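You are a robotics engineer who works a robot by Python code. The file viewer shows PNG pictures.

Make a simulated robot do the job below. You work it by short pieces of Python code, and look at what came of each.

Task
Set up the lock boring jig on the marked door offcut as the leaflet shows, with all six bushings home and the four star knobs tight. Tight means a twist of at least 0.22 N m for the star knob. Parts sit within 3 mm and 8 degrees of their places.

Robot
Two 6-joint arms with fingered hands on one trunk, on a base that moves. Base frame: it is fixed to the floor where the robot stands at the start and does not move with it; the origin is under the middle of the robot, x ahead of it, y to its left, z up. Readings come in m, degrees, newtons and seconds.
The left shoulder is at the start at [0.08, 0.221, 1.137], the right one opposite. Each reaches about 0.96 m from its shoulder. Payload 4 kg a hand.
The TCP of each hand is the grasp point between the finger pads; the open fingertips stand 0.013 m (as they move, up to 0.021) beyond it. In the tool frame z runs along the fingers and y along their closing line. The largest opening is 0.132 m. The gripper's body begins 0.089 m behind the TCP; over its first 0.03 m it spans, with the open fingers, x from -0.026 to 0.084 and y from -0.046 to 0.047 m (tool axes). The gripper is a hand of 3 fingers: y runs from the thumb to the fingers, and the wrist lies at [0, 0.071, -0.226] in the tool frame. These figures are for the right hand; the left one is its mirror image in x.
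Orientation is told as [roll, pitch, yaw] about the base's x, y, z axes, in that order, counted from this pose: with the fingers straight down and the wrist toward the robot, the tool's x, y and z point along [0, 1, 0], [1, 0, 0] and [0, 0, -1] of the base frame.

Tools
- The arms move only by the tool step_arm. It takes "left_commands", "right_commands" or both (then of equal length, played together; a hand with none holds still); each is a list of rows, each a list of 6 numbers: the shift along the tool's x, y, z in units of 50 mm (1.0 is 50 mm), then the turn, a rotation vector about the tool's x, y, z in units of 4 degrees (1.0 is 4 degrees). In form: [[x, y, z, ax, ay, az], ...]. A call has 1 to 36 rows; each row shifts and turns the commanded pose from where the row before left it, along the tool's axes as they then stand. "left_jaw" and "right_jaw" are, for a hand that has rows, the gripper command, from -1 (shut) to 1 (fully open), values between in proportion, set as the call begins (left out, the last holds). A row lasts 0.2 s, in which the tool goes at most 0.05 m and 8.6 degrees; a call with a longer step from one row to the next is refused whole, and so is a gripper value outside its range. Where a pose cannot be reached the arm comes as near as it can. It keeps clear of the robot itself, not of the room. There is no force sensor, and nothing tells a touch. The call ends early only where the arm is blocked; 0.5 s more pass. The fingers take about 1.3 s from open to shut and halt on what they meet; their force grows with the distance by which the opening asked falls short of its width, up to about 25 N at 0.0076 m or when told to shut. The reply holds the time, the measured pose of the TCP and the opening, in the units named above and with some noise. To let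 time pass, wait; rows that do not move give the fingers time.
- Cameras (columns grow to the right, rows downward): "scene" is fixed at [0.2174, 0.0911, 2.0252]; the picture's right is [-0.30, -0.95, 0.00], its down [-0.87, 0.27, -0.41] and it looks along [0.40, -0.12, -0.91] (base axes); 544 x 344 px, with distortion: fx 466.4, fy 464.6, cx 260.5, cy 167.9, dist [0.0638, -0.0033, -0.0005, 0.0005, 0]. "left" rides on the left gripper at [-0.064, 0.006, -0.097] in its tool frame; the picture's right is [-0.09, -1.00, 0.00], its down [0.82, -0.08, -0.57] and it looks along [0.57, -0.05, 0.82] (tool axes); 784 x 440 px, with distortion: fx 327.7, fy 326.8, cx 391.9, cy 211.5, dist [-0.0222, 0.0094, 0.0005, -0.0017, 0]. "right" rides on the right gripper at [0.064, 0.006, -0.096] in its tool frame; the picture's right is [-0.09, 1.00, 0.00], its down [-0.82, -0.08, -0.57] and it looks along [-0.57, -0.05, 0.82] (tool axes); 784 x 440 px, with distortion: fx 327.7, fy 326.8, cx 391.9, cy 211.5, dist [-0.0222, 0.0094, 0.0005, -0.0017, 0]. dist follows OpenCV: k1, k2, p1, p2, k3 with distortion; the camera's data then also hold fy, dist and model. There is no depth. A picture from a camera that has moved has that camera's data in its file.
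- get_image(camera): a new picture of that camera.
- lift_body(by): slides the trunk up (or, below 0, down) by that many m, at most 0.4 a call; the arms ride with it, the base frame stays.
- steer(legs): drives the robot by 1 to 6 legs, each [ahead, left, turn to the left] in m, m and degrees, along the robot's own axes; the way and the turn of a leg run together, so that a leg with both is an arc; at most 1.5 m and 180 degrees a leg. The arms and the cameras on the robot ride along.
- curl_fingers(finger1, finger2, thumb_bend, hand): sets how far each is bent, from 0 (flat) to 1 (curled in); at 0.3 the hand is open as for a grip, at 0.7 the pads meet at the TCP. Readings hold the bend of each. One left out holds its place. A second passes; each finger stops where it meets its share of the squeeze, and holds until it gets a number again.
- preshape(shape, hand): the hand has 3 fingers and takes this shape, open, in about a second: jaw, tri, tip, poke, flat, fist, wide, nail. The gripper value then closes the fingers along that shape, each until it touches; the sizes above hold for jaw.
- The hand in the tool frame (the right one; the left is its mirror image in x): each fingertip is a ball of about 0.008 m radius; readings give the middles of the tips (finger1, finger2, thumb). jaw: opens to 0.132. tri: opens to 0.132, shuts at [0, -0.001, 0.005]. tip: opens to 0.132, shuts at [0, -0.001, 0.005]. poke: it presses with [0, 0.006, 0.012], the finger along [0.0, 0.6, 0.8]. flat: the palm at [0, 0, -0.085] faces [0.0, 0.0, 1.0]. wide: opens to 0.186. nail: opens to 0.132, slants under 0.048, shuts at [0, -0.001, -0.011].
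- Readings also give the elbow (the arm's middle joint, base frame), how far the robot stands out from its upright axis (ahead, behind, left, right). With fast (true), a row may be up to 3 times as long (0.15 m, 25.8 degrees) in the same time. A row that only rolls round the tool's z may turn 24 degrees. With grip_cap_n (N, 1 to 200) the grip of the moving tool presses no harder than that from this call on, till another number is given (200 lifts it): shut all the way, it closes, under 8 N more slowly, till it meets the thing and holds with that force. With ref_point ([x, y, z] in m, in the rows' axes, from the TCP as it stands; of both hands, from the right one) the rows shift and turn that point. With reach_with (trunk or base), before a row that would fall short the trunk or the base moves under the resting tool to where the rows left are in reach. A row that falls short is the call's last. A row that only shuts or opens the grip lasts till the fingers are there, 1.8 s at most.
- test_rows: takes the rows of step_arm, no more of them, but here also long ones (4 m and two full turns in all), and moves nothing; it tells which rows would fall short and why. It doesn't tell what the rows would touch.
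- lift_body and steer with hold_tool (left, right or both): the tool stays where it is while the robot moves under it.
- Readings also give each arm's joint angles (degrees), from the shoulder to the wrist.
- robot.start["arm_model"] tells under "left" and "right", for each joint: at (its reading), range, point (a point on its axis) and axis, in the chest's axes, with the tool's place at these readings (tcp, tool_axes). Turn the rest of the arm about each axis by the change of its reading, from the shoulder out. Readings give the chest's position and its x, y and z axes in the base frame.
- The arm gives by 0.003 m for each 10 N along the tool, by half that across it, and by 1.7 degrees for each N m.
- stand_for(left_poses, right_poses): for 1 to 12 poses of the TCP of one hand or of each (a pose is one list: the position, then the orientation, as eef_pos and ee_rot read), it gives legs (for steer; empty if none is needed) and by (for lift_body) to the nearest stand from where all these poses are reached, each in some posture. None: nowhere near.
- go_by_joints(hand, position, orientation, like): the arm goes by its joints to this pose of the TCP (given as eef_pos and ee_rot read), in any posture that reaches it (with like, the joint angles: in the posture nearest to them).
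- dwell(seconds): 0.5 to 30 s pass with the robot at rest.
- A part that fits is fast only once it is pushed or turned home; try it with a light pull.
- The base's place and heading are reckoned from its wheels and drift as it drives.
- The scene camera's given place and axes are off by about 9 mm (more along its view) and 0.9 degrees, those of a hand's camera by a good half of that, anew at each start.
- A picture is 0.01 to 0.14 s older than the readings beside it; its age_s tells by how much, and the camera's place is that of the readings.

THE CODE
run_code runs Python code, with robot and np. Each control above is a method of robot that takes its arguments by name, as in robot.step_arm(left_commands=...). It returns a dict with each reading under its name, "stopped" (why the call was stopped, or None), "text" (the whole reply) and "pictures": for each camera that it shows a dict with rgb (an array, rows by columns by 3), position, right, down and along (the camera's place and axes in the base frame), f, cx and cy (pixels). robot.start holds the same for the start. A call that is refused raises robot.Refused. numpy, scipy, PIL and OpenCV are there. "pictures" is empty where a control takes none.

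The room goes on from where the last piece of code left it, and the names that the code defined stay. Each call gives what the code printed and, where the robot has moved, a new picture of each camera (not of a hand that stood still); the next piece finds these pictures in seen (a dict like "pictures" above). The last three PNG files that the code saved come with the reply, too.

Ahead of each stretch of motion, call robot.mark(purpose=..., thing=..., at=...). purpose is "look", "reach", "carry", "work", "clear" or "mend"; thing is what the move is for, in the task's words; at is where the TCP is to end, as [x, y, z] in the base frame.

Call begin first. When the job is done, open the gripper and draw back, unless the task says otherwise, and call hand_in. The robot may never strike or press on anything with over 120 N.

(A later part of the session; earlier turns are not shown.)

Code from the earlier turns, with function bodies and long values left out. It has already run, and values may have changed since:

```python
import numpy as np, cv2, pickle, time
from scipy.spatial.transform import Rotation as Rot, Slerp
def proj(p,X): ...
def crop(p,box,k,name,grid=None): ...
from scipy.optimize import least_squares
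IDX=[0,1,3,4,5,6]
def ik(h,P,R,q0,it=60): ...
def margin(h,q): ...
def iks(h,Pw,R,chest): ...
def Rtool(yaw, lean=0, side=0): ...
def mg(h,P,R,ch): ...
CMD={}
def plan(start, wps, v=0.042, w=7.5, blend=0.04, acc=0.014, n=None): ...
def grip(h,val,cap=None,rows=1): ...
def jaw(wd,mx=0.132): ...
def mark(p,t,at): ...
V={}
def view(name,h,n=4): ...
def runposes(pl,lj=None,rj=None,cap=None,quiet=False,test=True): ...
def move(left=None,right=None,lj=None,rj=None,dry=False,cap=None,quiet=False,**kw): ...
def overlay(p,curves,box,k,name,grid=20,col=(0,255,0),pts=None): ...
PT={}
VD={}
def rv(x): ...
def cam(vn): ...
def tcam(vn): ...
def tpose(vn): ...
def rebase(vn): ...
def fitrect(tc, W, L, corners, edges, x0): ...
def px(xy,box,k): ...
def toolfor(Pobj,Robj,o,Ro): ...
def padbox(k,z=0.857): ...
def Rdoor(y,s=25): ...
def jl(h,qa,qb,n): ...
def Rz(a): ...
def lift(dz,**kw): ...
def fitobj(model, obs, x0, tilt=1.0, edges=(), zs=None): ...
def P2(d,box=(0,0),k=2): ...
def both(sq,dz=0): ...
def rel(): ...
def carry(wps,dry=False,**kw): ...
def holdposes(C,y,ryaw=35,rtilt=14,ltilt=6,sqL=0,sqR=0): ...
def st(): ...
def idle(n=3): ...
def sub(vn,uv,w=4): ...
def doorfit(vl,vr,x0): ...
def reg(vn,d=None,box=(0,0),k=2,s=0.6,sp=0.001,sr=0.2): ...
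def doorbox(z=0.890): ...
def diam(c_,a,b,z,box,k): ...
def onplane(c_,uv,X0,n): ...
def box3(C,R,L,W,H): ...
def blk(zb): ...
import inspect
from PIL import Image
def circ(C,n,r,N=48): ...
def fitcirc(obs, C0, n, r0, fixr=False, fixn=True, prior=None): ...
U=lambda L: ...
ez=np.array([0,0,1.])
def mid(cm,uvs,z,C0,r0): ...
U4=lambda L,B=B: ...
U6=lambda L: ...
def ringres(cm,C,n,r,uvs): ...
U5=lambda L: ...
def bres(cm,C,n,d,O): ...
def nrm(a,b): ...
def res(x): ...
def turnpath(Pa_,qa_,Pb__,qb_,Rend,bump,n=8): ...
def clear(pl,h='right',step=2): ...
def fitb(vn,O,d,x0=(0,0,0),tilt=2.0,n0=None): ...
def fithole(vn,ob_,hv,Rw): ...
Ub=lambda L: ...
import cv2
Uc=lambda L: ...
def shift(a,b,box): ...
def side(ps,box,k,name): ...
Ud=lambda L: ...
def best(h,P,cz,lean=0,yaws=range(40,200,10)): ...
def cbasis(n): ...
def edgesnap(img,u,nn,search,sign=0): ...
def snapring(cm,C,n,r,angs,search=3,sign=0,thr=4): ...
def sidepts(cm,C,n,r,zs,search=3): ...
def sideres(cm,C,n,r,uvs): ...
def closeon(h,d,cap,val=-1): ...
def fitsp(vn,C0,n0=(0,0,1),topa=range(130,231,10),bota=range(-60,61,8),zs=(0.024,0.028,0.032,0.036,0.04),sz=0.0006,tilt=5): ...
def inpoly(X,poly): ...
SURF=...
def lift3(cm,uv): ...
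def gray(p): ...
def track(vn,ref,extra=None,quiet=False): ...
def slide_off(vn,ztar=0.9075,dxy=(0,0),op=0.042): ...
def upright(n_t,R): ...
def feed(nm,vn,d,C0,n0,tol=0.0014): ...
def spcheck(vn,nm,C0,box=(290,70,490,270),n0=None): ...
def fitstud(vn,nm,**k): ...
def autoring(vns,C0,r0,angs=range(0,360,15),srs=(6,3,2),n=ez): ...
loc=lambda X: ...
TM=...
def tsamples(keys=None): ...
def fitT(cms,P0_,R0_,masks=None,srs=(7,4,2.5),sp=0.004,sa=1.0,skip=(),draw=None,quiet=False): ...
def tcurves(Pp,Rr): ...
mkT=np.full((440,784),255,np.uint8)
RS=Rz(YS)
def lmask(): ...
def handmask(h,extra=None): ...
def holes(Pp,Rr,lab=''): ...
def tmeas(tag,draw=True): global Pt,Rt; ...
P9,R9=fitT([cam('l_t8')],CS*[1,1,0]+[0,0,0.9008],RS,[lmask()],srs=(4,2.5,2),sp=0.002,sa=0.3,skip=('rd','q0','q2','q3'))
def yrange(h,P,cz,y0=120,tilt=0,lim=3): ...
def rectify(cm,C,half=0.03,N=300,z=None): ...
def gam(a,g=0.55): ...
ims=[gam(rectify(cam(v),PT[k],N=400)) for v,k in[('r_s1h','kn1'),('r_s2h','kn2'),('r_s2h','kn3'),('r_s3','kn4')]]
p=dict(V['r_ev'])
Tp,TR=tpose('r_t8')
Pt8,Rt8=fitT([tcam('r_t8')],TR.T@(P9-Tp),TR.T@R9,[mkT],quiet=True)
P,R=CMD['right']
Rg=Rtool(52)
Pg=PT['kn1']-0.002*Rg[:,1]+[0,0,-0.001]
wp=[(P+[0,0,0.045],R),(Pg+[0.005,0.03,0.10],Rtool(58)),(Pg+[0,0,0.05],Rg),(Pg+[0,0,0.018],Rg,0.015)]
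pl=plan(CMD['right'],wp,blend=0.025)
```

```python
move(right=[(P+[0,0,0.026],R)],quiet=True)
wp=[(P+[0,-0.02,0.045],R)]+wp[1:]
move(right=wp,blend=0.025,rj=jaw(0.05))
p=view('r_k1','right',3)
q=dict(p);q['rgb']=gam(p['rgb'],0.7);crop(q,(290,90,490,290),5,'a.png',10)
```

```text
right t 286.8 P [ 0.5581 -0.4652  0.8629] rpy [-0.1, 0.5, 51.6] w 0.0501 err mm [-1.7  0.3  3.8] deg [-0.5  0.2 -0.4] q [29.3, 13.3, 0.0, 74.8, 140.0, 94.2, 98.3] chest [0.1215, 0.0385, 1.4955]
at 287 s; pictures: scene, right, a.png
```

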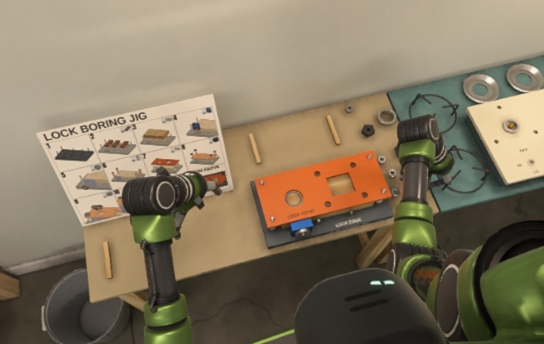

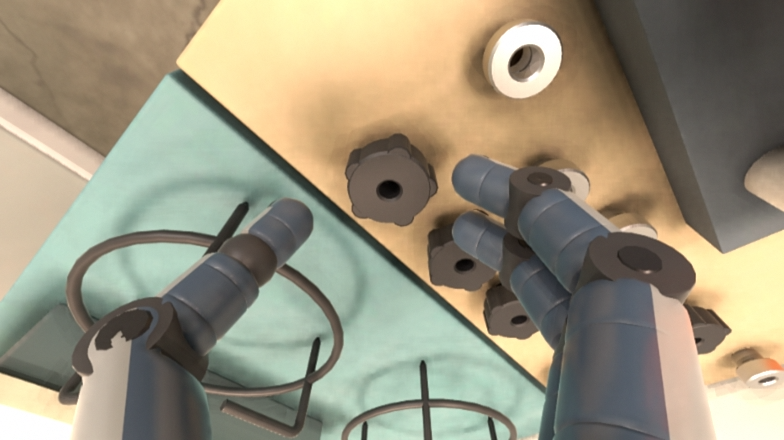

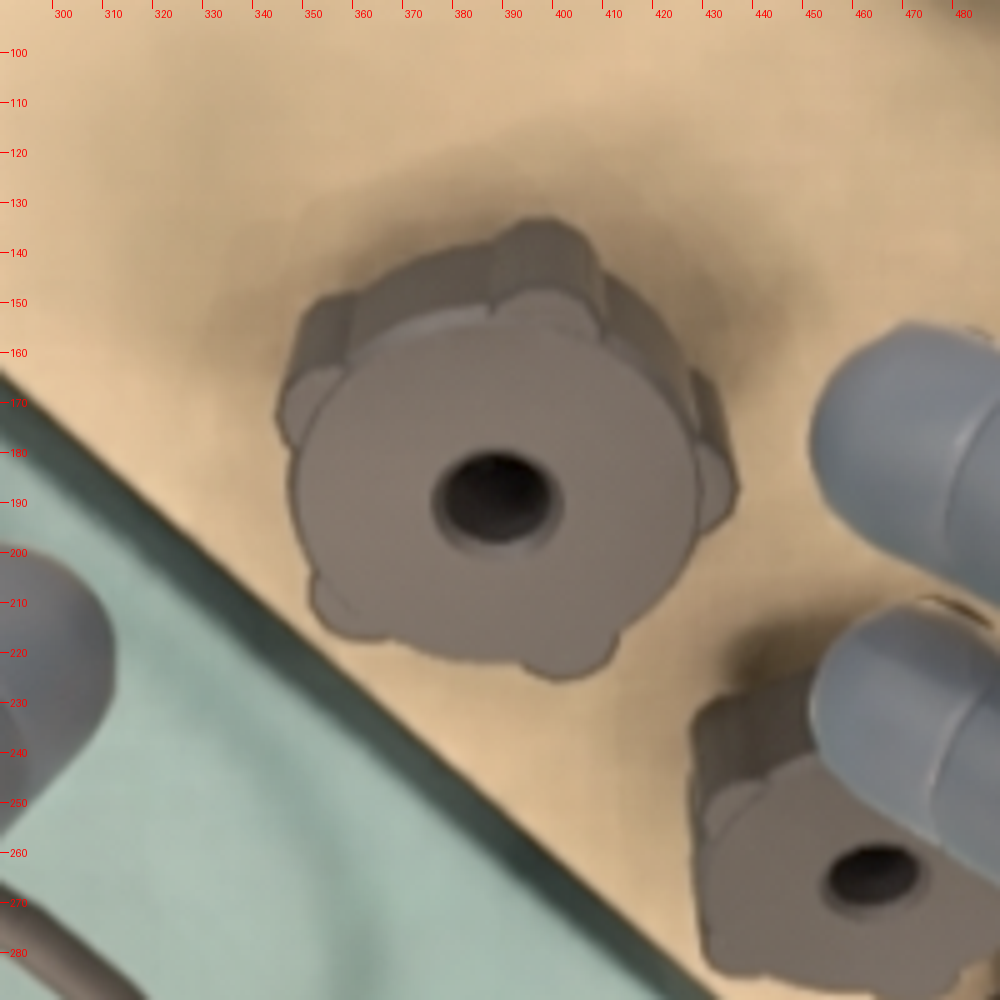

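```python
reg('r_k1',{'kn1':(389,189.3),'bu1':(526.5,62.5),'kn2':(464.3,265.3),'kn3':(518,319.5),'bBR':(724,254),'bu4':(768,377.5)},k=1,s=0.7)
KD=np.array([0.0163,0.0143,0.0047,0.012,0.0004])  # disc r, lobe centre, lobe r, head height, top bevel
def ksamples(d):
    S=[]
    for i in range(5):
        a=np.radians(72*i)
        for t in np.radians([22,29,36,43,50]): e=np.array([np.cos(a+t),np.sin(a+t),0]);S.append((d[0]*e,e))
        c=d[1]*np.array([np.cos(a),np.sin(a),0])
        for t in np.radians([-48,-32,-16,0,16,32,48]): e=np.array([np.cos(a+t),np.sin(a+t),0]);S.append((c+d[2]*e,e))
    return np.array([s_[0] for s_ in S]),np.array([s_[1] for s_ in S])
def kpose(x,Rk0): return x[:3],rv(Rk0@np.array([x[4],x[5],0]))@Rk0@Rz(np.degrees(x[3]))
def ksel(cm,C,Rk,d,mask,sr):
    Xl,Nl=ksamples(d);img=np.asarray(cm['rgb'],float);v=Rk.T@(cm['position']-C);f_=((v-Xl)[:,:2]*Nl[:,:2]).sum(1)/np.linalg.norm((v-Xl)[:,:2],axis=1)
    low=f_>0;Z=np.where(low,-d[3],-d[4]);X=(Xl+Z[:,None]*ez)@Rk.T+C;u=np.asarray(proj(cm,X));tg=np.asarray(proj(cm,X+1e-4*np.cross(ez,Nl)@Rk.T))-u;tg/=np.linalg.norm(tg,axis=1)[:,None];nn=np.c_[-tg[:,1],tg[:,0]]
    nn*=np.sign(((np.asarray(proj(cm,X+1e-4*Nl@Rk.T))-u)*nn).sum(1))[:,None];I=[];W=[]
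    # keep only points on the outer silhouette
    sil=np.zeros((440*3,784*3),np.uint8);o=np.argsort(np.arctan2(Xl[:,1],Xl[:,0]))
    for z in np.linspace(-d[3],-d[4],8): cv2.fillPoly(sil,[np.round(np.asarray(proj(cm,(Xl[o]+z*ez)@Rk.T+C))*3).astype(np.int32)],1)
    for i in range(len(Xl)):
        w0=np.round((u[i]+1.5*nn[i])*3).astype(int)
        if not(12<w0[0]<780*3 and 12<w0[1]<436*3) or sil[w0[1],w0[0]]: continue
        if mask is not None and not mask[int(u[i,1]),int(u[i,0])]: continue
        w_,m=edgesnap(img,u[i],nn[i],sr,sign=1)
        if w_ is not None and m>4: I.append(i);W.append(w_)
    I=np.array(I,int);return I,low[I],np.array(W).reshape(-1,2),nn[I]
def kres(cm,C,Rk,d,sel):
    I,low,W,nn=sel;Xl,_=ksamples(d);X=(Xl[I]+np.where(low,-d[3],-d[4])[:,None]*ez)@Rk.T+C
    return ((np.asarray(proj(cm,X)).reshape(-1,2)-W)*nn).sum(1)
def kcurves(C,Rk,d=None):
    d=KD if d is None else d;Xl,_=ksamples(d);o=np.argsort(np.arctan2(Xl[:,1],Xl[:,0]));o=np.r_[o,o[0]]
    return [(Xl[o]+z*ez)@Rk.T+C for z in(-d[4],-d[3])]+[circ(C,Rk[:,2],0.0052)]
items=[('r_k1','kn1',52),('r_s3','kn4',87),('r_s2','kn3',122),('r_s1h','kn1',52),('r_s2h','kn2',51)]
reg('r_s2',{'kn3':(210,108),'bu3':(400,72.5),'kn4':(394,284),'sp3':(375.5,376),'sp4':(374,418),'bu4':(428.5,371),'cBR':(486,376),'bBR':(478,158)},k=1,s=0.8)
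x=np.r_[KD[:4],np.concatenate([[PT[k][0],PT[k][1],np.radians(ph)] for v,k,ph in items])]
for sr in(5,3,2):
    gp=lambda x,i:(np.array([x[4+3*i],x[5+3*i],0.8421]),Rz(np.degrees(x[6+3*i])))
    sel=[ksel(cam(v),*gp(x,i),np.r_[x[:4],KD[4]],None,sr) for i,(v,k,ph) in enumerate(items)];cms=[cam(v) for v,_,_ in items]
    s=least_squares(lambda x:np.concatenate([kres(cms[i],*gp(x,i),np.r_[x[:4],KD[4]],sel[i]) for i in range(len(items))]),x,x_scale=1e-3,loss='cauchy',f_scale=0.4);x=s.x
KD[:4]=x[:4];print((KD*1000).round(2),[(gp(x,i)[0].round(4),np.degrees(x[6+3*i]).round(1)) for i in range(len(items))],np.median(np.abs(s.fun)))
overlay(cam('r_k1'),kcurves(*gp(x,0)),(290,90,490,290),5,'a.png',10);Ck1=gp(x,0)[0]
```

```text
reg r_k1 [-0.4 -0.1 -0.1] [-0.14 -0.09 -0.01] {'bu1': [-1.3, -0.3], 'kn3': [1.5, 0.1], 'bu4': [-1.5, 1.3]}
reg r_s2 [ 0.7  0.1 -0.5] [-0.04 -0.1  -0.04] {}
[16.86 14.5   4.9  12.92  0.4 ] [(array([ 0.5614, -0.4642,  0.8421]), np.float64(50.5)), (array([ 0.7608, -0.4064,  0.8421]), np.float64(84.8)), (array([ 0.6717, -0.4703,  0.8421]), np.float64(122.5)), (array([ 0.5617, -0.4637,  0.8421]), np.float64(50.7)), (array([ 0.6149, -0.4669,  0.8421]), np.float64(50.4))] 0.12241817353511555
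at 287 s; pictures: a.png
```

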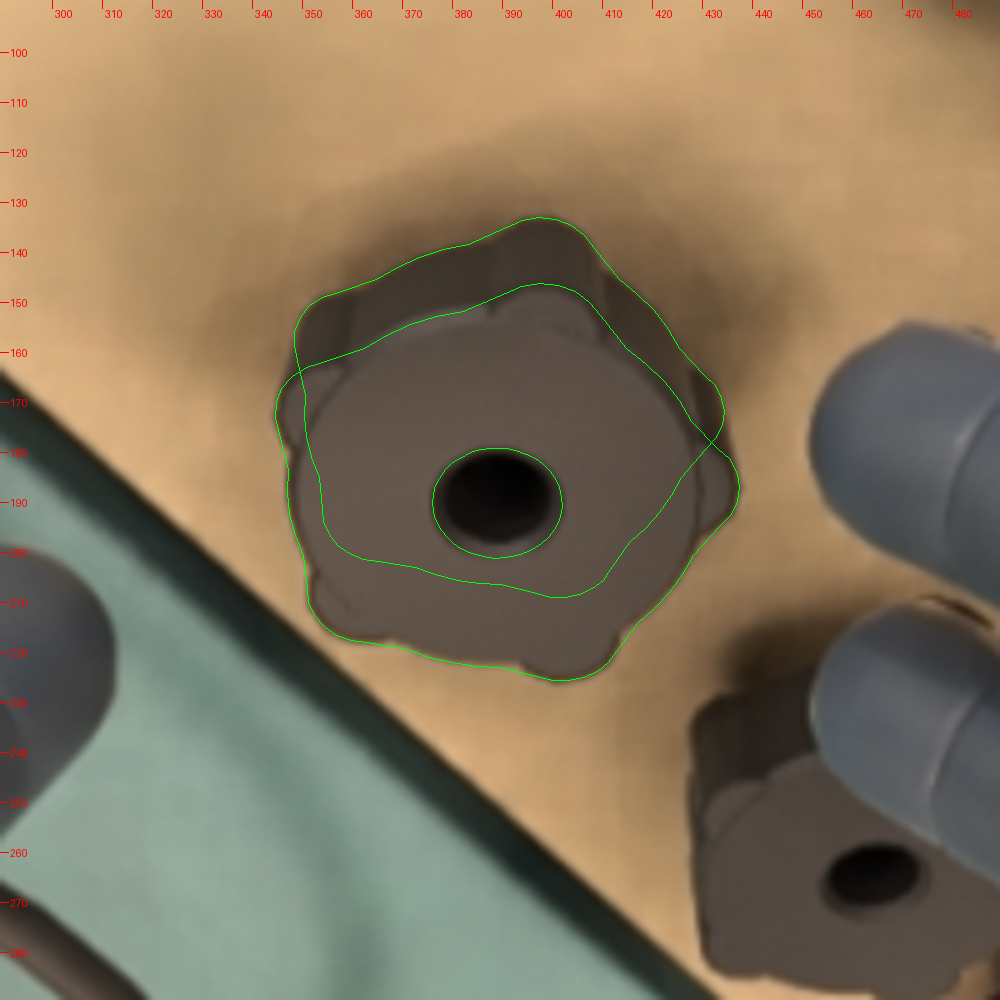

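```python
def fitk(cm,C0,Rk0,mask=None,srs=(5,3,2),sz=0.0007,st=1.0,draw=None,box=(290,110,490,290),lab=''):
    x=np.r_[C0,0,0,0];up=Rk0[:,2]
    for sr in srs:
        sel=ksel(cm,*kpose(x,Rk0),KD,mask,sr)
        s=least_squares(lambda x:np.r_[kres(cm,*kpose(x,Rk0),KD,sel),((x[:3]-C0)@up)/sz*0.4,x[4:]/np.radians(st)*0.4,x[3]/np.radians(15)*0.4,(x[:3]-C0)/0.01],x,x_scale=1e-3,loss='soft_l1',f_scale=0.4);x=s.x
    C,Rk=kpose(x,Rk0)
    print(lab,'knob',(C*1000).round(1),'dphase',np.degrees(x[3]).round(1),'up',Rk[:,2].round(3),'n',len(sel[0]),'mad',np.median(np.abs(s.fun)).round(2))
    if draw:
        q=dict(cm);q['rgb']=gam(cm['rgb'],0.75);overlay(q,kcurves(C,Rk),box,5,draw,10)
    return C,Rk
mkK=np.full((440,784),255,np.uint8)
cv2.fillPoly(mkK,[np.array([(150,300),(270,195),(318,188),(343,200),(350,222),(340,248),(290,290),(200,400)]),np.array([(407,178),(415,158),(440,150),(520,165),(620,230),(560,330),(470,295),(415,255),(405,232),(418,208)])],0)
Tp,TR=tpose('r_k1');Ck,Rk=TR.T@(Ck1-Tp),TR.T@Rz(50.5);dt=Ck-np.array([-0.001,0.0022,-0.0013]);print(dt)
P,R=CMD['right']
move(right=[(P+TR@dt,Rz(-1)@R,0.01)],quiet=True)
grip('right',-1,10)
view('r_k1g','right',2)
Ck,Rk=fitk(tcam('r_k1g'),Ck-dt,Rk,mkK,draw='a.png')
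```

```text
[0.0001 0.0011 0.0223]
grip right 0.0279 [0.62, 0.62, 0.62] [[0.0124, 0.0206, 0.0055], [-0.0123, 0.0219, 0.0047], [-0.0001, -0.0205, 0.0027]]
 knob [-1.1  2.8 -2. ] dphase 2.4 up [ 0.002 -0.012 -1.   ] n 29 mad 0.15
at 290 s; pictures: scene, right, a.png
```

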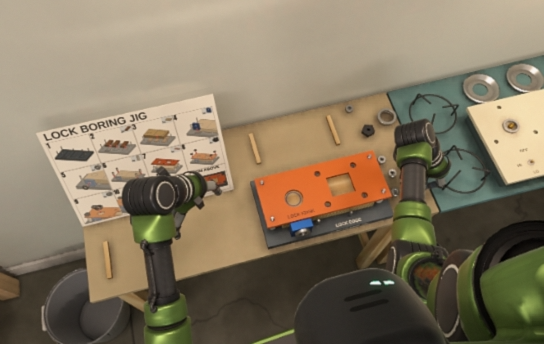

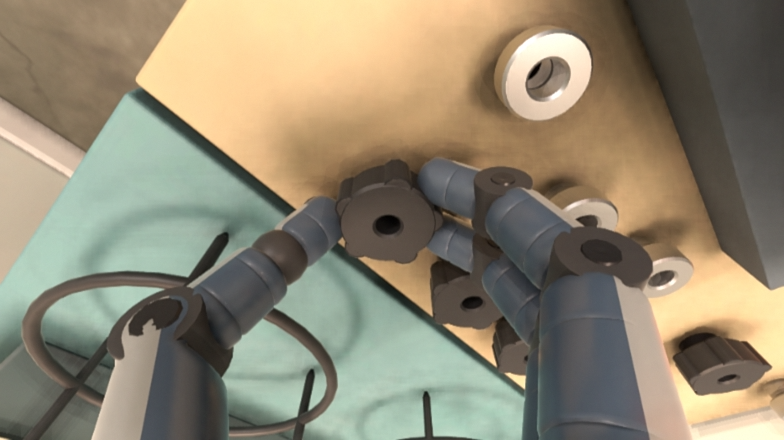

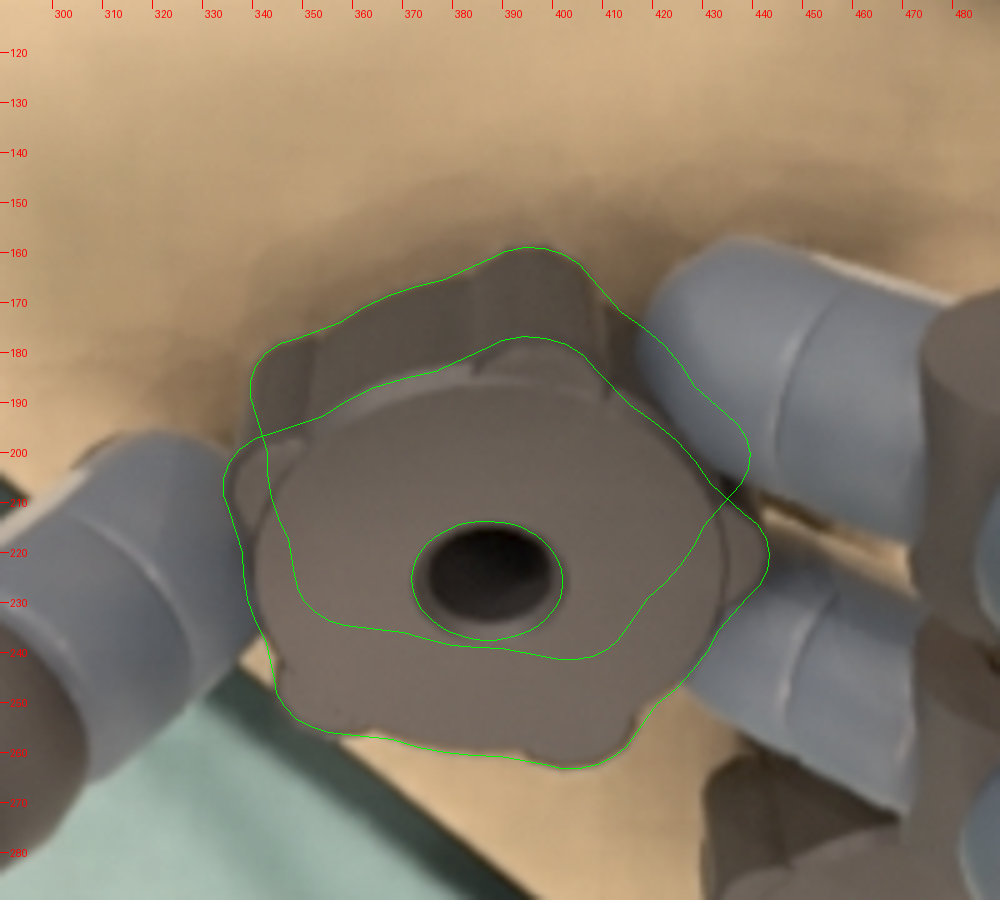

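```python
KH=0.0205
P,R=CMD['right'];ob_t=Ck-KH*Rk[:,2]
Rq=Rtool(127);Pq=PT['stFR']+[0,0,0.006]-Rq@ob_t
wp=[(P+[0,0,0.02],R,0.02),(P+[0,0.01,0.105],Rtool(80)),(Pq+[0,-0.006,0.014],Rq),(Pq,Rq,0.008)]
move(right=wp,blend=0.025,dry=True)
mark('carry','star knob',Pq)
move(right=wp,blend=0.025)
p=view('r_k1h','right',3)
Ck,Rk=fitk(tcam('r_k1h'),Ck,Rk,mkK,draw='a.png')
Image.fromarray(p['rgb']).resize((1568,880),Image.LANCZOS).save('b.png')
```

```text
right rows 15 margin,step,q (np.float64(6.2), np.float64(7.7), array([ 18.9,  -7.9,   0. , 111.7, 157.5,  70.4,  35.2]))
every row is in reach
right fingertips at the last pose, as now bent (base frame): [[0.527, -0.335, 0.934], [0.546, -0.32, 0.934], [0.562, -0.361, 0.936]]
right t 293.0 P [ 0.5497 -0.3436  0.9392] rpy [0.2, 0.1, 126.8] w 0.0277 err mm [-0.7  2.2  1.6] deg [-0.2  0.1 -0.2] q [18.7, -8.1, 0.0, 112.2, 157.2, 70.9, 35.4] chest [0.1193, 0.0399, 1.4951]
 knob [-1.2  2.9 -2. ] dphase -0.4 up [-0.004  0.007 -1.   ] n 34 mad 0.12
at 293 s; pictures: scene, right, a.png, b.png
```

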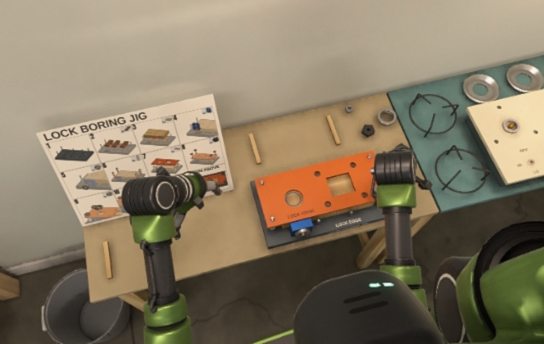

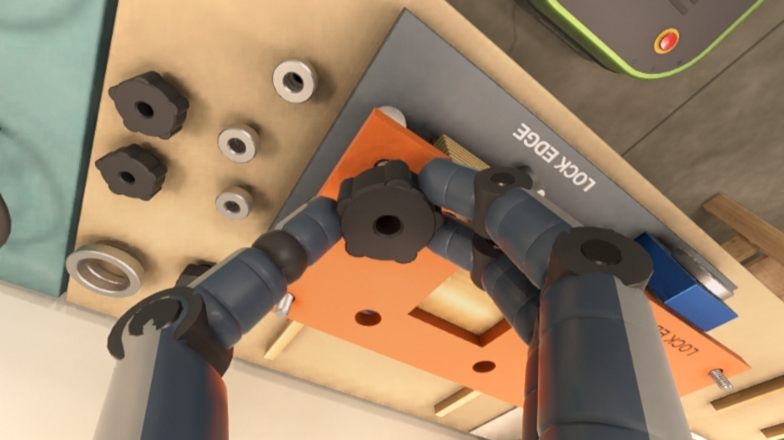

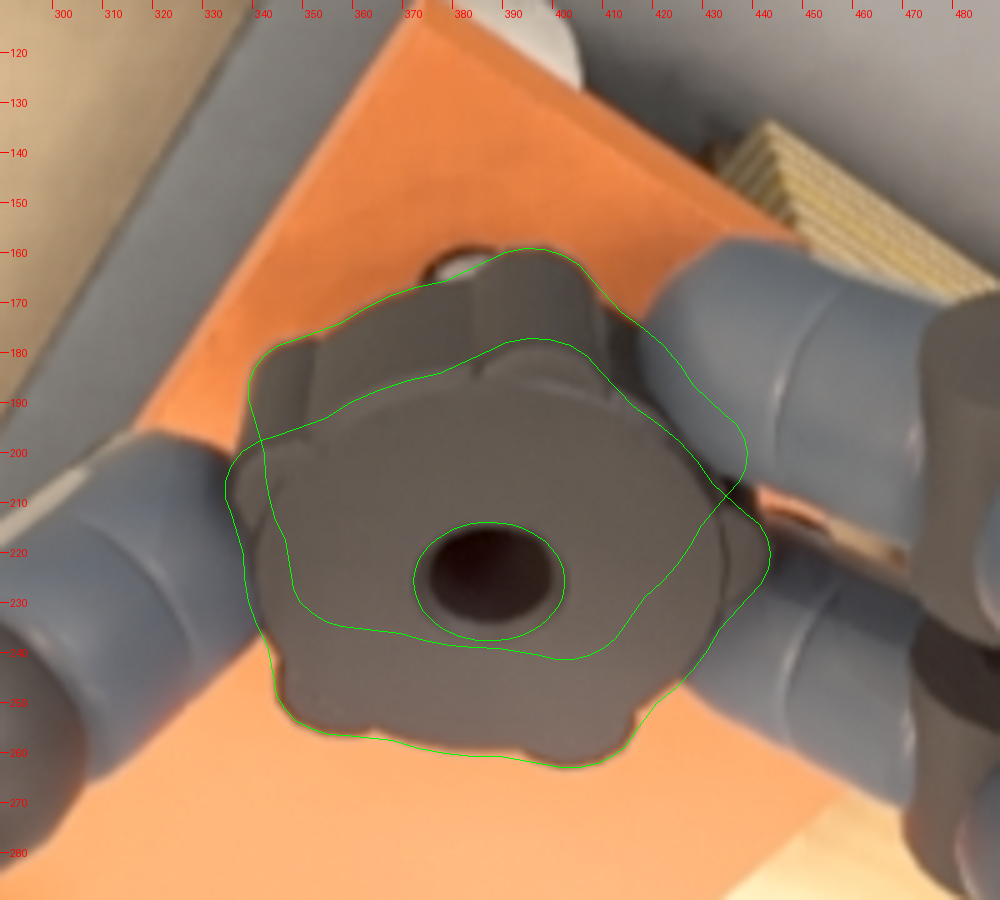

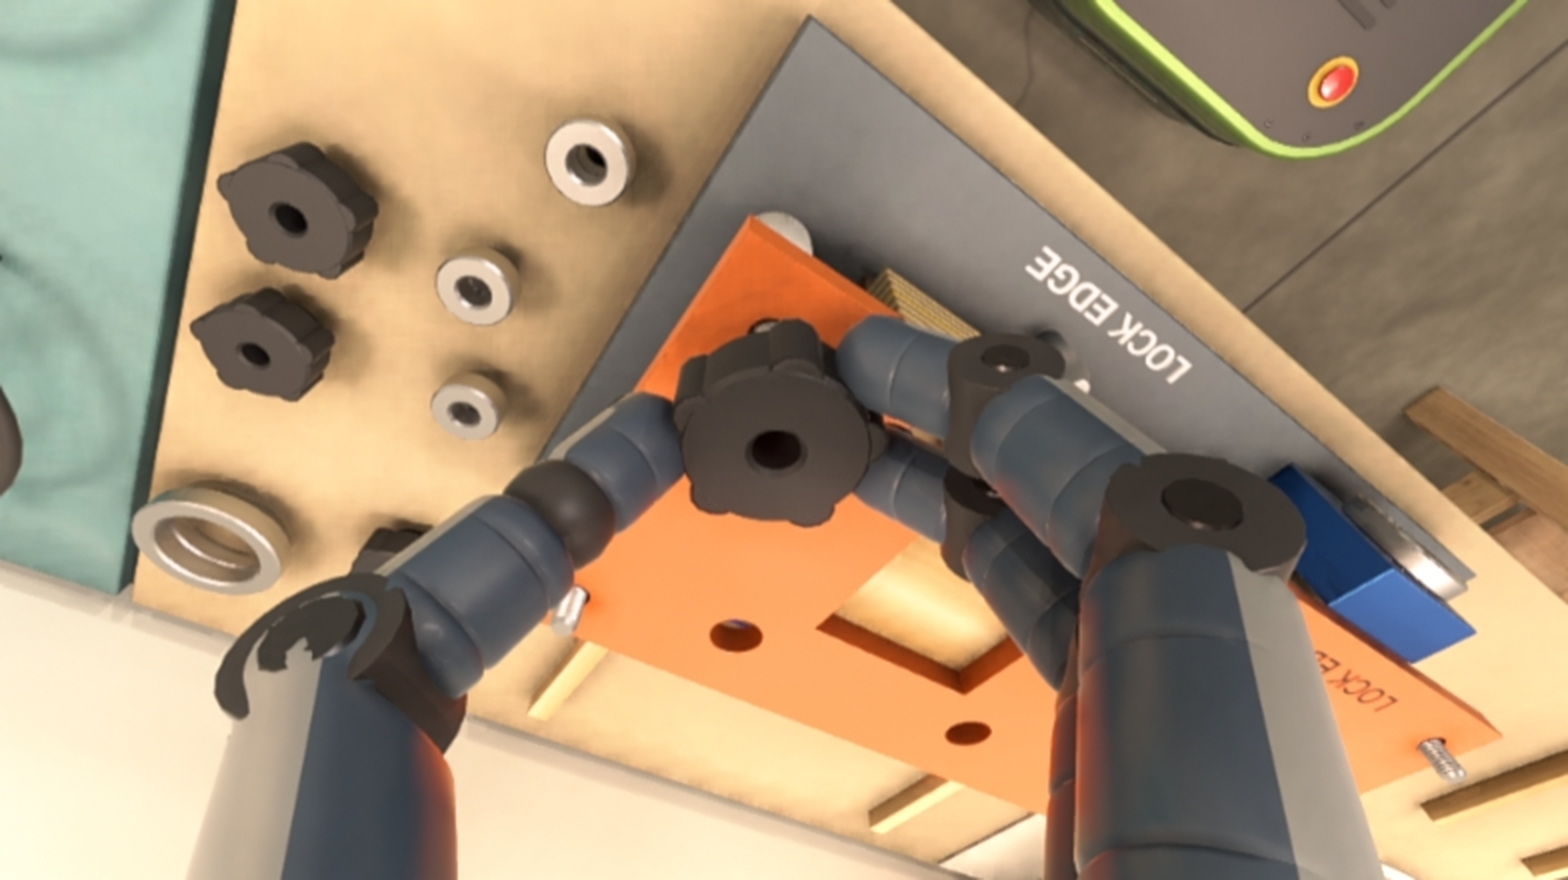

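```python
reg('r_k1h',{'bFR':(810,15),'bu1':(585,163),'bu2':(473,290),'bu3':(463,413),'kn2':(288,219),'kn3':(254,355),'stBR':(562,627),'stFL':(1455,774),'bFL':(1475,575)},s=0.7)
mkH=handmask('right')
PTp,RTp=fitT([cam('r_k1h')],P9,RS,[mkH],srs=(4,2.5,2),sp=0.001,sa=0.2);holes(PTp,RTp);print(PTp)
Tp,TR=tpose('r_k1h');hb=Tp+TR@(Ck-KH*Rk[:,2]);print('stud-hub',((PT['stFR']-hb)*1000).round(1))
overlay(cam('r_k1h'),[circ(PT['stFR']*[1,1,0]+[0,0,PTp[2]],ez,0.0039),circ(PTp+RTp@TM['cFR'],ez,0.0047)],(355,140,415,190),14,'a.png',10)
q=dict(V['r_k1h']);q['rgb']=gam(q['rgb'],0.8);crop(q,(625,220,765,400),6,'b.png',10)
```

```text
reg r_k1h [0.6 0.2 0.7] [-0.    0.06 -0.15] {'bFR': [0.7, 3.1], 'stBR': [0.3, -1.1], 'bFL': [1.1, -0.3]}
fitT shift [0.5 1.2 0.6] [0.1  0.13 0.18] n [64] mad 0.16
 {'FL': [0.5, -0.6, 20.8], 'BL': [-0.0, -0.4, 21.0], 'FR': [-0.6, -0.3, 21.4], 'BR': [-0.8, -0.5, 21.4]}
[ 0.6105 -0.1957  0.9018]
stud-hub [-0.2 -2.5 -8.2]
at 293 s; pictures: a.png, b.png
```

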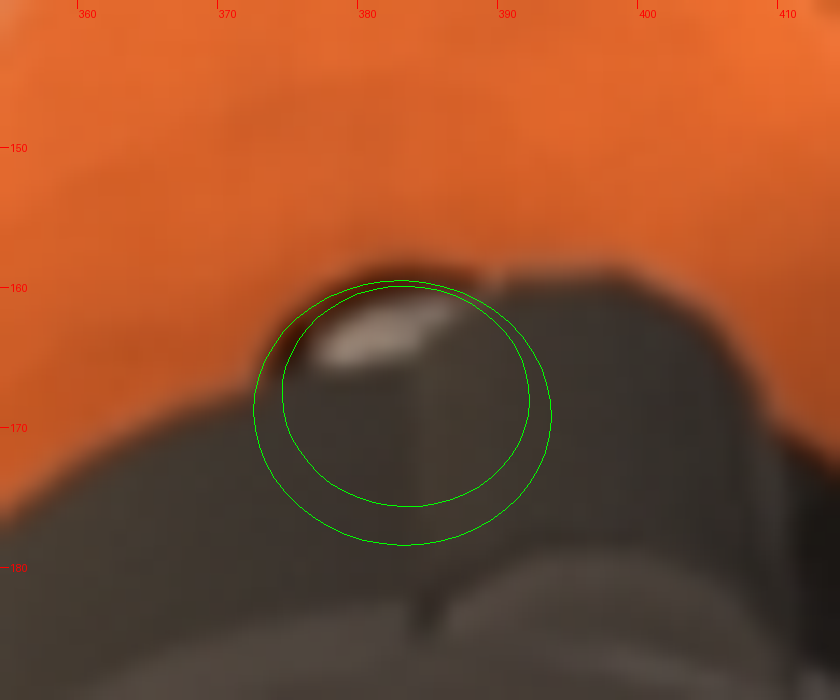

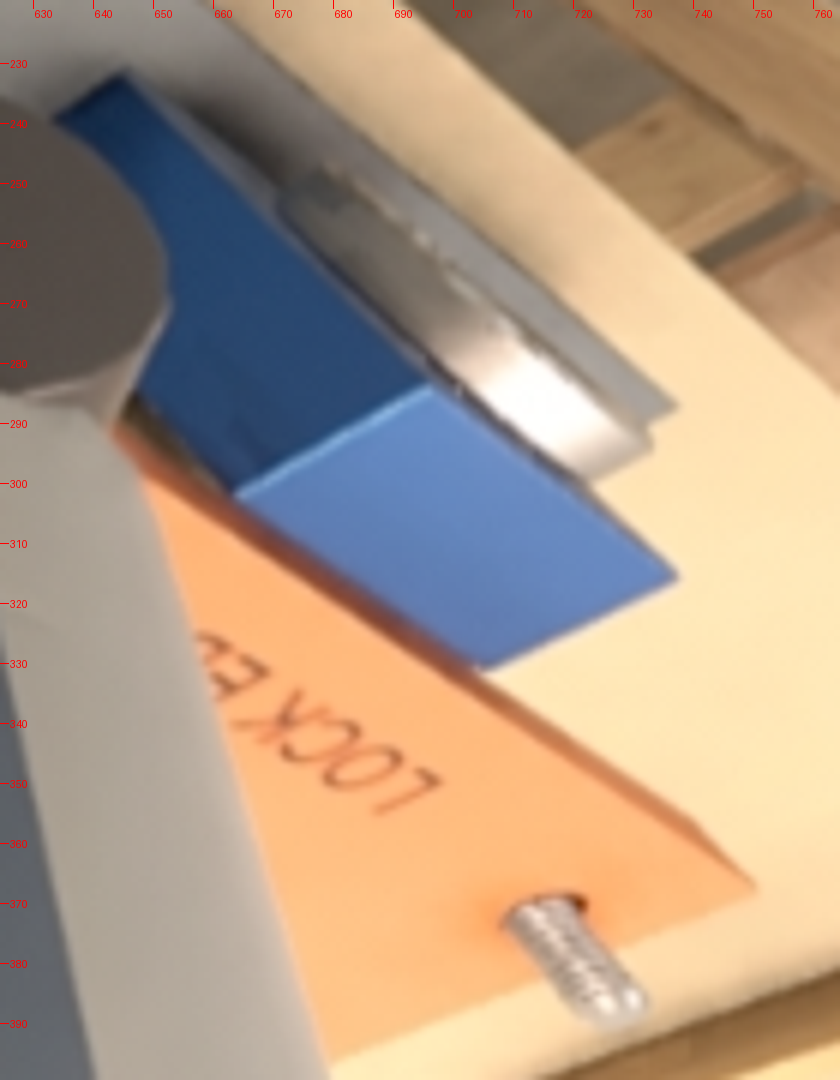

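```python
PTp=np.array([0.6105,-0.1960,0.9015]);RTp=RS.copy()
SURF[:]=[(0.9015,[PTp+RTp@TM[k] for k in('oFL','oFR','oBR','oBL')]),(0.8447,[PT[k] for k in('bFL','bFR','bBR','bBL')])]
def kstate(vn,nm,ref=None,draw=None,h='right'):
    global Ck,Rk
    if ref: track(vn,ref)
    Ck,Rk=fitk(tcam(vn),Ck,Rk,mkK,draw=draw,sz=0.0015,lab='  ');Tp,TR=tpose(vn);hb=Tp+TR@(Ck-KH*Rk[:,2]);d=PT['st'+nm]-hb
    Rw_=TR@Rk;print('   stud-hub',(d*1000).round(1),'top z',(Tp+TR@Ck)[2].round(4),'phase',np.degrees(np.arctan2(Rw_[1,0],Rw_[0,0])).round(1),'up',Rw_[:,2].round(3));return d
P,R=CMD['right'];d=PT['stFR']-hb
runposes({'right':[(P+d*[.9,.9,0]+[0,0,z],R) for z in(-0.002,-0.0045,-0.0056)]},quiet=True)
view('r_k1i','right',2);d=kstate('r_k1i','FR','r_k1h')
P,R=CMD['right'];T_=-d[2]+0.0015
runposes({'right':[(P+d*[.8,.8,0]+[0,0,-z*T_],R) for z in(0.1,0.4,0.75,1)]},quiet=True)
view('r_k1j','right',2);d=kstate('r_k1j','FR','r_k1i','a.png')
```

```text
track r_k1i 159 mad px 0.08 moved [ 0.9 -2.5 -5.1] cmd [-0.2 -2.2 -5.6] rot [-0.   -0.04 -0.03]
   knob [-1.2  2.3 -1.8] dphase -0.6 up [-0.002 -0.005 -1.   ] n 35 mad 0.15
   stud-hub [-1.5  0.2 -2.9] top z 0.9365 phase 126.9 up [0.006 0.001 1.   ]
track r_k1j 145 mad px 0.08 moved [-1.9  0.  -3.8] cmd [-1.2  0.2 -4.4] rot [-0.39  0.21 -0.04]
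   knob [-1.1  2.2 -2.3] dphase 0.3 up [ 0.008 -0.017 -1.   ] n 35 mad 0.12
   stud-hub [0.6 0.1 0.4] top z 0.9332 phase 127.2 up [ 0.009 -0.008  1.   ]
at 295 s; pictures: scene, right, a.png
```

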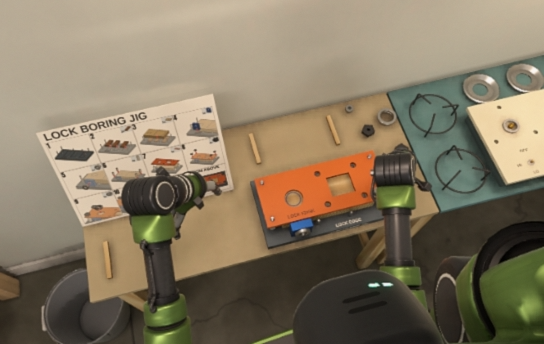

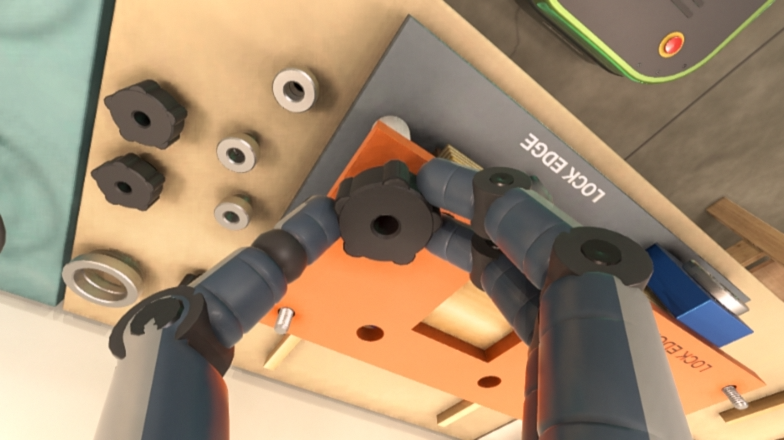

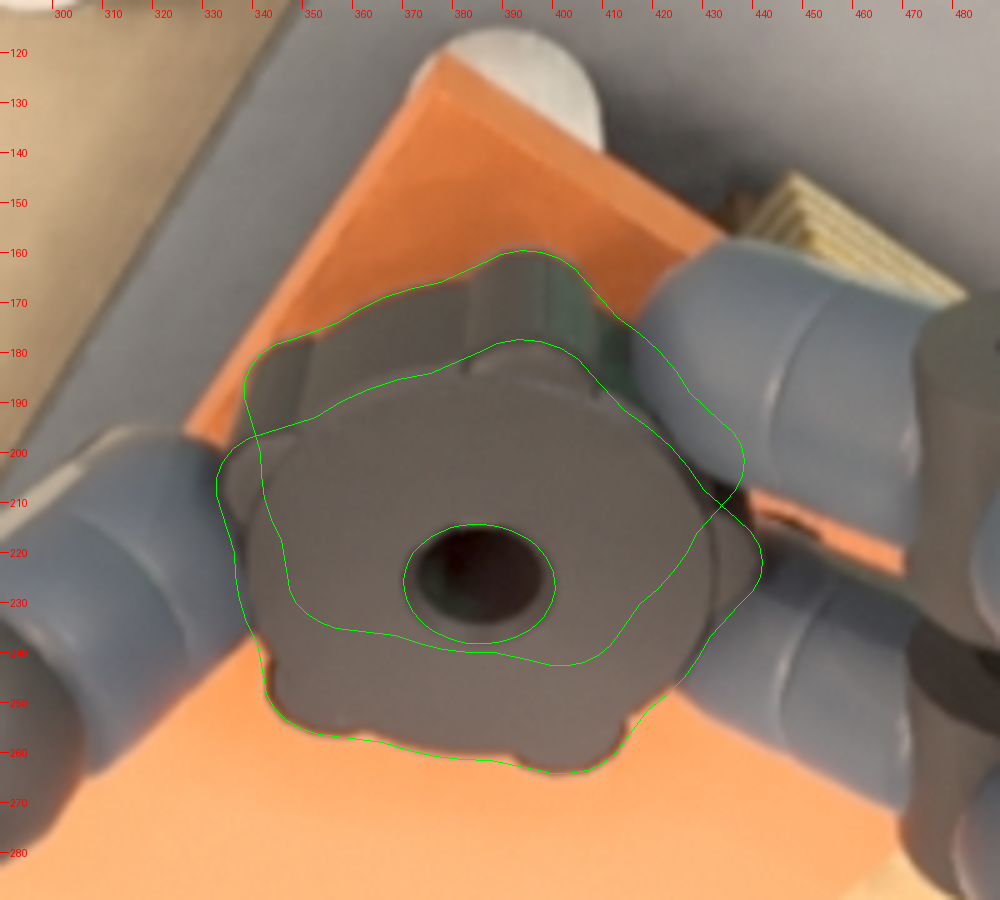

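```python
def turnposes(h,deg,dz=0,piv=None,step=7.5,dxy=(0,0),start=None):
    P,R=CMD[h] if start is None else start;piv=np.array([0,0.0022,0]) if piv is None else piv;Q=P+R@piv
    n=max(2,int(np.ceil(abs(deg)/step))+1);w_=np.ones(n);w_[0]=w_[-1]=0.5;t=np.cumsum(w_)/w_.sum()
    return [(Q+np.array([dxy[0],dxy[1],dz])*a-Rz(deg*a)@R@piv,Rz(deg*a)@R) for a in t]
mark('work','star knob',CMD['right'][0])
runposes({'right':turnposes('right',-35,-0.001,piv=Ck*[1,1,0],dxy=(0.0003,0))})
view('r_k1k','right',2)
def treg(vn,mask=None,ref=None,quiet=False):
    # register a view on the seated template's edges
    VD[vn]=np.zeros(6) if ref is None else VD[ref].copy();h=V[vn]['h']
    Tp,TR=tpose(vn);Pt_,Rt_=fitT([tcam(vn)],TR.T@(PTp-Tp),TR.T@RTp,[handmask(h) if mask is None else mask],srs=(6,3,2),sp=0.001,sa=0.2,quiet=quiet)
    TRn=RTp@Rt_.T;Tn=PTp-TRn@Pt_;P0_,R0_=V[vn]['tp'];VD[vn]=np.r_[Tn-P0_,Rot.from_matrix(TRn@R0_.T).as_rotvec()]
    e=tpose(vn)[0]-V[vn]['cmd'][0]
    if not quiet: print('   vs cmd',(e*1000).round(1),np.degrees(Rot.from_matrix(TRn@V[vn]['cmd'][1].T).as_rotvec()).round(2))
for v in('r_k1i','r_k1j','r_k1k'):
    treg(v);d=kstate(v,'FR',draw='a.png')
```

```text
right t 297.1 P [ 0.5474 -0.3464  0.9284] rpy [0.1, 0.7, 91.8] w 0.0272 err mm [-0.4  1.3  1.8] deg [-0.7  0.1 -0.2] q [14.8, -3.3, 0.0, 105.6, 141.4, 88.9, 69.5] chest [0.1194, 0.0403, 1.4951]
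fitT shift [ 0.1  0.2 -0.5] [-0.06 -0.08 -0.32] n [63] mad 0.13
   vs cmd [0.6 2.4 2.6] [-0.28 -0.03 -0.56]
   knob [-1.2  2.2 -1.8] dphase -0.1 up [ 0.002 -0.014 -1.   ] n 34 mad 0.12
   stud-hub [-0.9  0.3 -2.7] top z 0.9363 phase 127.0 up [ 0.006 -0.007  1.   ]
fitT shift [0.6 0.3 0.6] [-0.09 -0.04 -0.42] n [73] mad 0.15
   vs cmd [-0.3  2.2  3.3] [-0.7   0.13 -0.64]
   knob [-1.1  2.2 -2.3] dphase 0.2 up [ 0.009 -0.02  -1.   ] n 35 mad 0.13
   stud-hub [1.3 0.2 0.4] top z 0.9332 phase 127.1 up [ 0.007 -0.009  1.   ]
fitT shift [ 0.7 -0.   0.8] [ 0.11  0.15 -0.22] n [69] mad 0.19
   vs cmd [0.5 2.1 2.2] [-0.55 -0.07 -0.47]
   knob [-1.4  2.3 -2.1] dphase -0.2 up [-0.015 -0.025 -1.   ] n 29 mad 0.15
   stud-hub [0.1 0.2 2.8] top z 0.9308 phase 92.1 up [ 0.014 -0.015  1.   ]
at 297 s; pictures: scene, right, a.png
```

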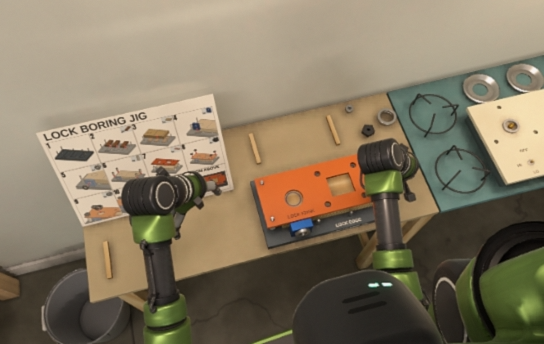

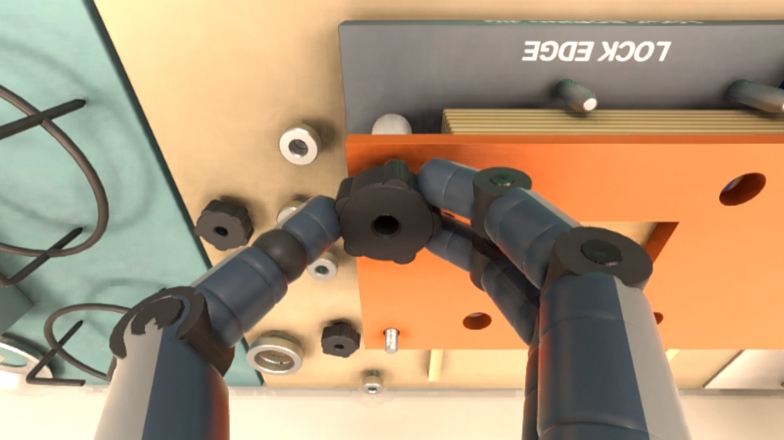

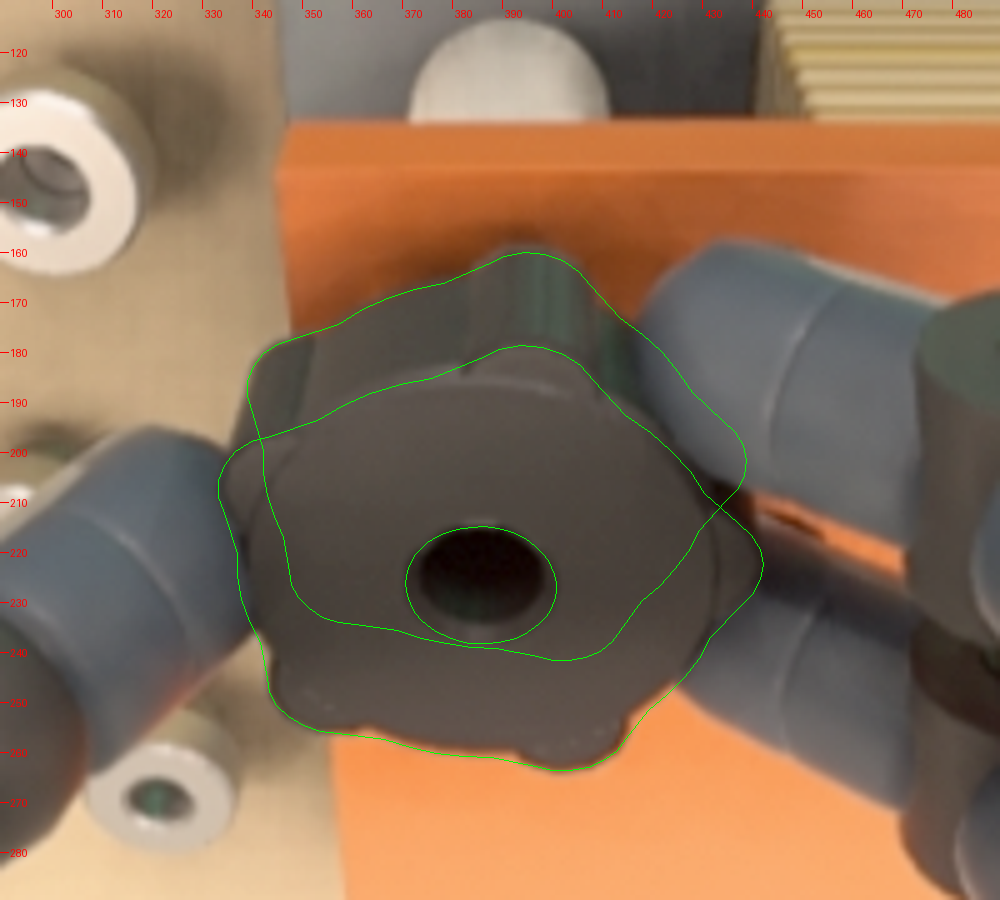

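```python
P,R=CMD['right']
runposes({'right':[(P+[0,0,-z],R) for z in(0.001,0.002,0.003)]})
view('r_k1l','right',2);track('r_k1l','r_k1k');treg('r_k1l');d=kstate('r_k1l','FR',draw='a.png')
```

```text
right t 297.9 P [ 0.5488 -0.3457  0.9256] rpy [0.1, 0.8, 91.8] w 0.0271 err mm [1. 2. 2.] deg [-0.8  0.1 -0.2] q [14.6, -3.4, 0.0, 105.2, 141.1, 88.6, 69.9] chest [0.12, 0.0393, 1.4943]
track r_k1l 142 mad px 0.06 moved [ 0.   0.6 -2.8] cmd [ 0.  0. -3.] rot [-0.22  0.08 -0.02]
fitT shift [ 0.1 -0.3  0.2] [ 0.08  0.03 -0.18] n [70] mad 0.17
   vs cmd [0.7 2.6 2.2] [-0.69  0.02 -0.42]
   knob [-1.7  2.5 -2.4] dphase 0.1 up [-0.032 -0.025 -0.999] n 26 mad 0.17
   stud-hub [ 0.  -0.5  5.5] top z 0.9281 phase 92.2 up [ 0.033 -0.012  0.999]
at 298 s; pictures: scene, a.png
```

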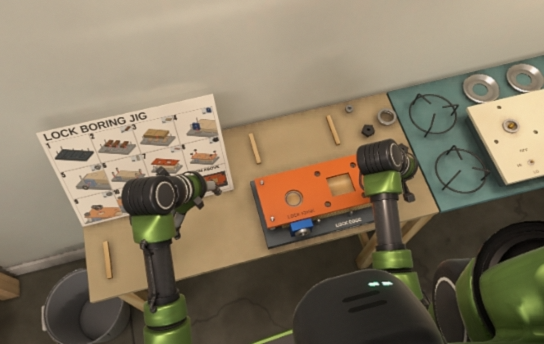

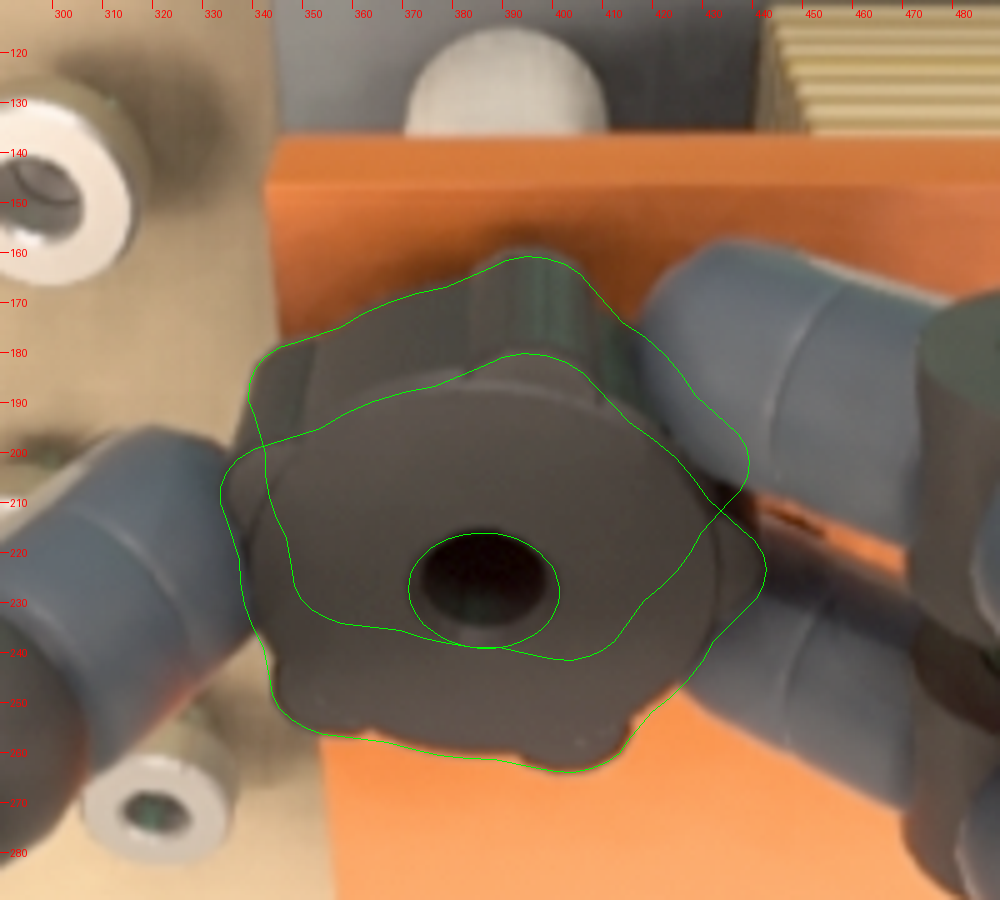

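```python
_es=edgesnap
def kimg(cm):
    a=np.asarray(cm['rgb'],float);g=a.mean(2);return np.stack([(a[...,0]-a[...,2])/(g+20)*120,np.log(g+20)*25,0*g],-1)
src=inspect.getsource(ksel).replace("img=np.asarray(cm['rgb'],float)","img=kimg(cm)").replace(",sr,sign=1)",",sr)").replace("m>4","m>2.5");exec(src)
def bore(vn,u0=(386,224)):
    g=np.asarray(V[vn]['rgb'],float).mean(2);x0,y0=int(u0[0])-20,int(u0[1])-16;w=g[y0:y0+33,x0:x0+41];ref=np.percentile(w,75);m=np.clip((ref*0.8-w)/(ref*0.25),0,1);yy,xx=np.mgrid[:33,:41]
    return np.array([(m*xx).sum()/m.sum()+x0,(m*yy).sum()/m.sum()+y0]).round(2)
P,R=CMD['right']
runposes({'right':[(P+[0,-0.0003,-z],R) for z in(0.001,0.002,0.003)]})
view('r_k1m','right',2);track('r_k1m','r_k1l');treg('r_k1m');Ck,Rk=np.array([-0.0012,0.0023,-0.002]),np.array([[0,1,0],[1,0,0],[0,0,-1.]]);d=kstate('r_k1m','FR',draw='a.png')
print([bore(v).tolist() for v in('r_k1h','r_k1j','r_k1k','r_k1l','r_k1m')])
```

```text
right t 298.6 P [ 0.5488 -0.3458  0.9251] rpy [0.0, 0.8, 91.8] w 0.0272 err mm [1.  2.2 4.5] deg [-0.8 -0.  -0.2] q [14.7, -3.3, 0.0, 105.0, 141.2, 88.3, 70.0] chest [0.1203, 0.0411, 1.4951]
track r_k1m 157 mad px 0.02 moved [ 0.  -0.1 -0.5] cmd [ 0.  -0.3 -3. ] rot [-0.02 -0.09  0.  ]
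fitT shift [0.4 0.  0.2] [ 0.09  0.01 -0.14] n [69] mad 0.15
   vs cmd [0.8 2.8 4.7] [-0.73 -0.03 -0.39]
   knob [-1.9  2.9 -0.8] dphase 0.8 up [ 0.018  0.01  -1.   ] n 34 mad 0.31
   stud-hub [-1.4 -0.1  7.5] top z 0.9261 phase 92.4 up [-0.019  0.022  1.   ]
[[387.29, 224.31], [385.21, 224.49], [385.55, 224.82], [385.96, 225.34], [386.41, 226.35]]
at 299 s; pictures: scene, a.png
```

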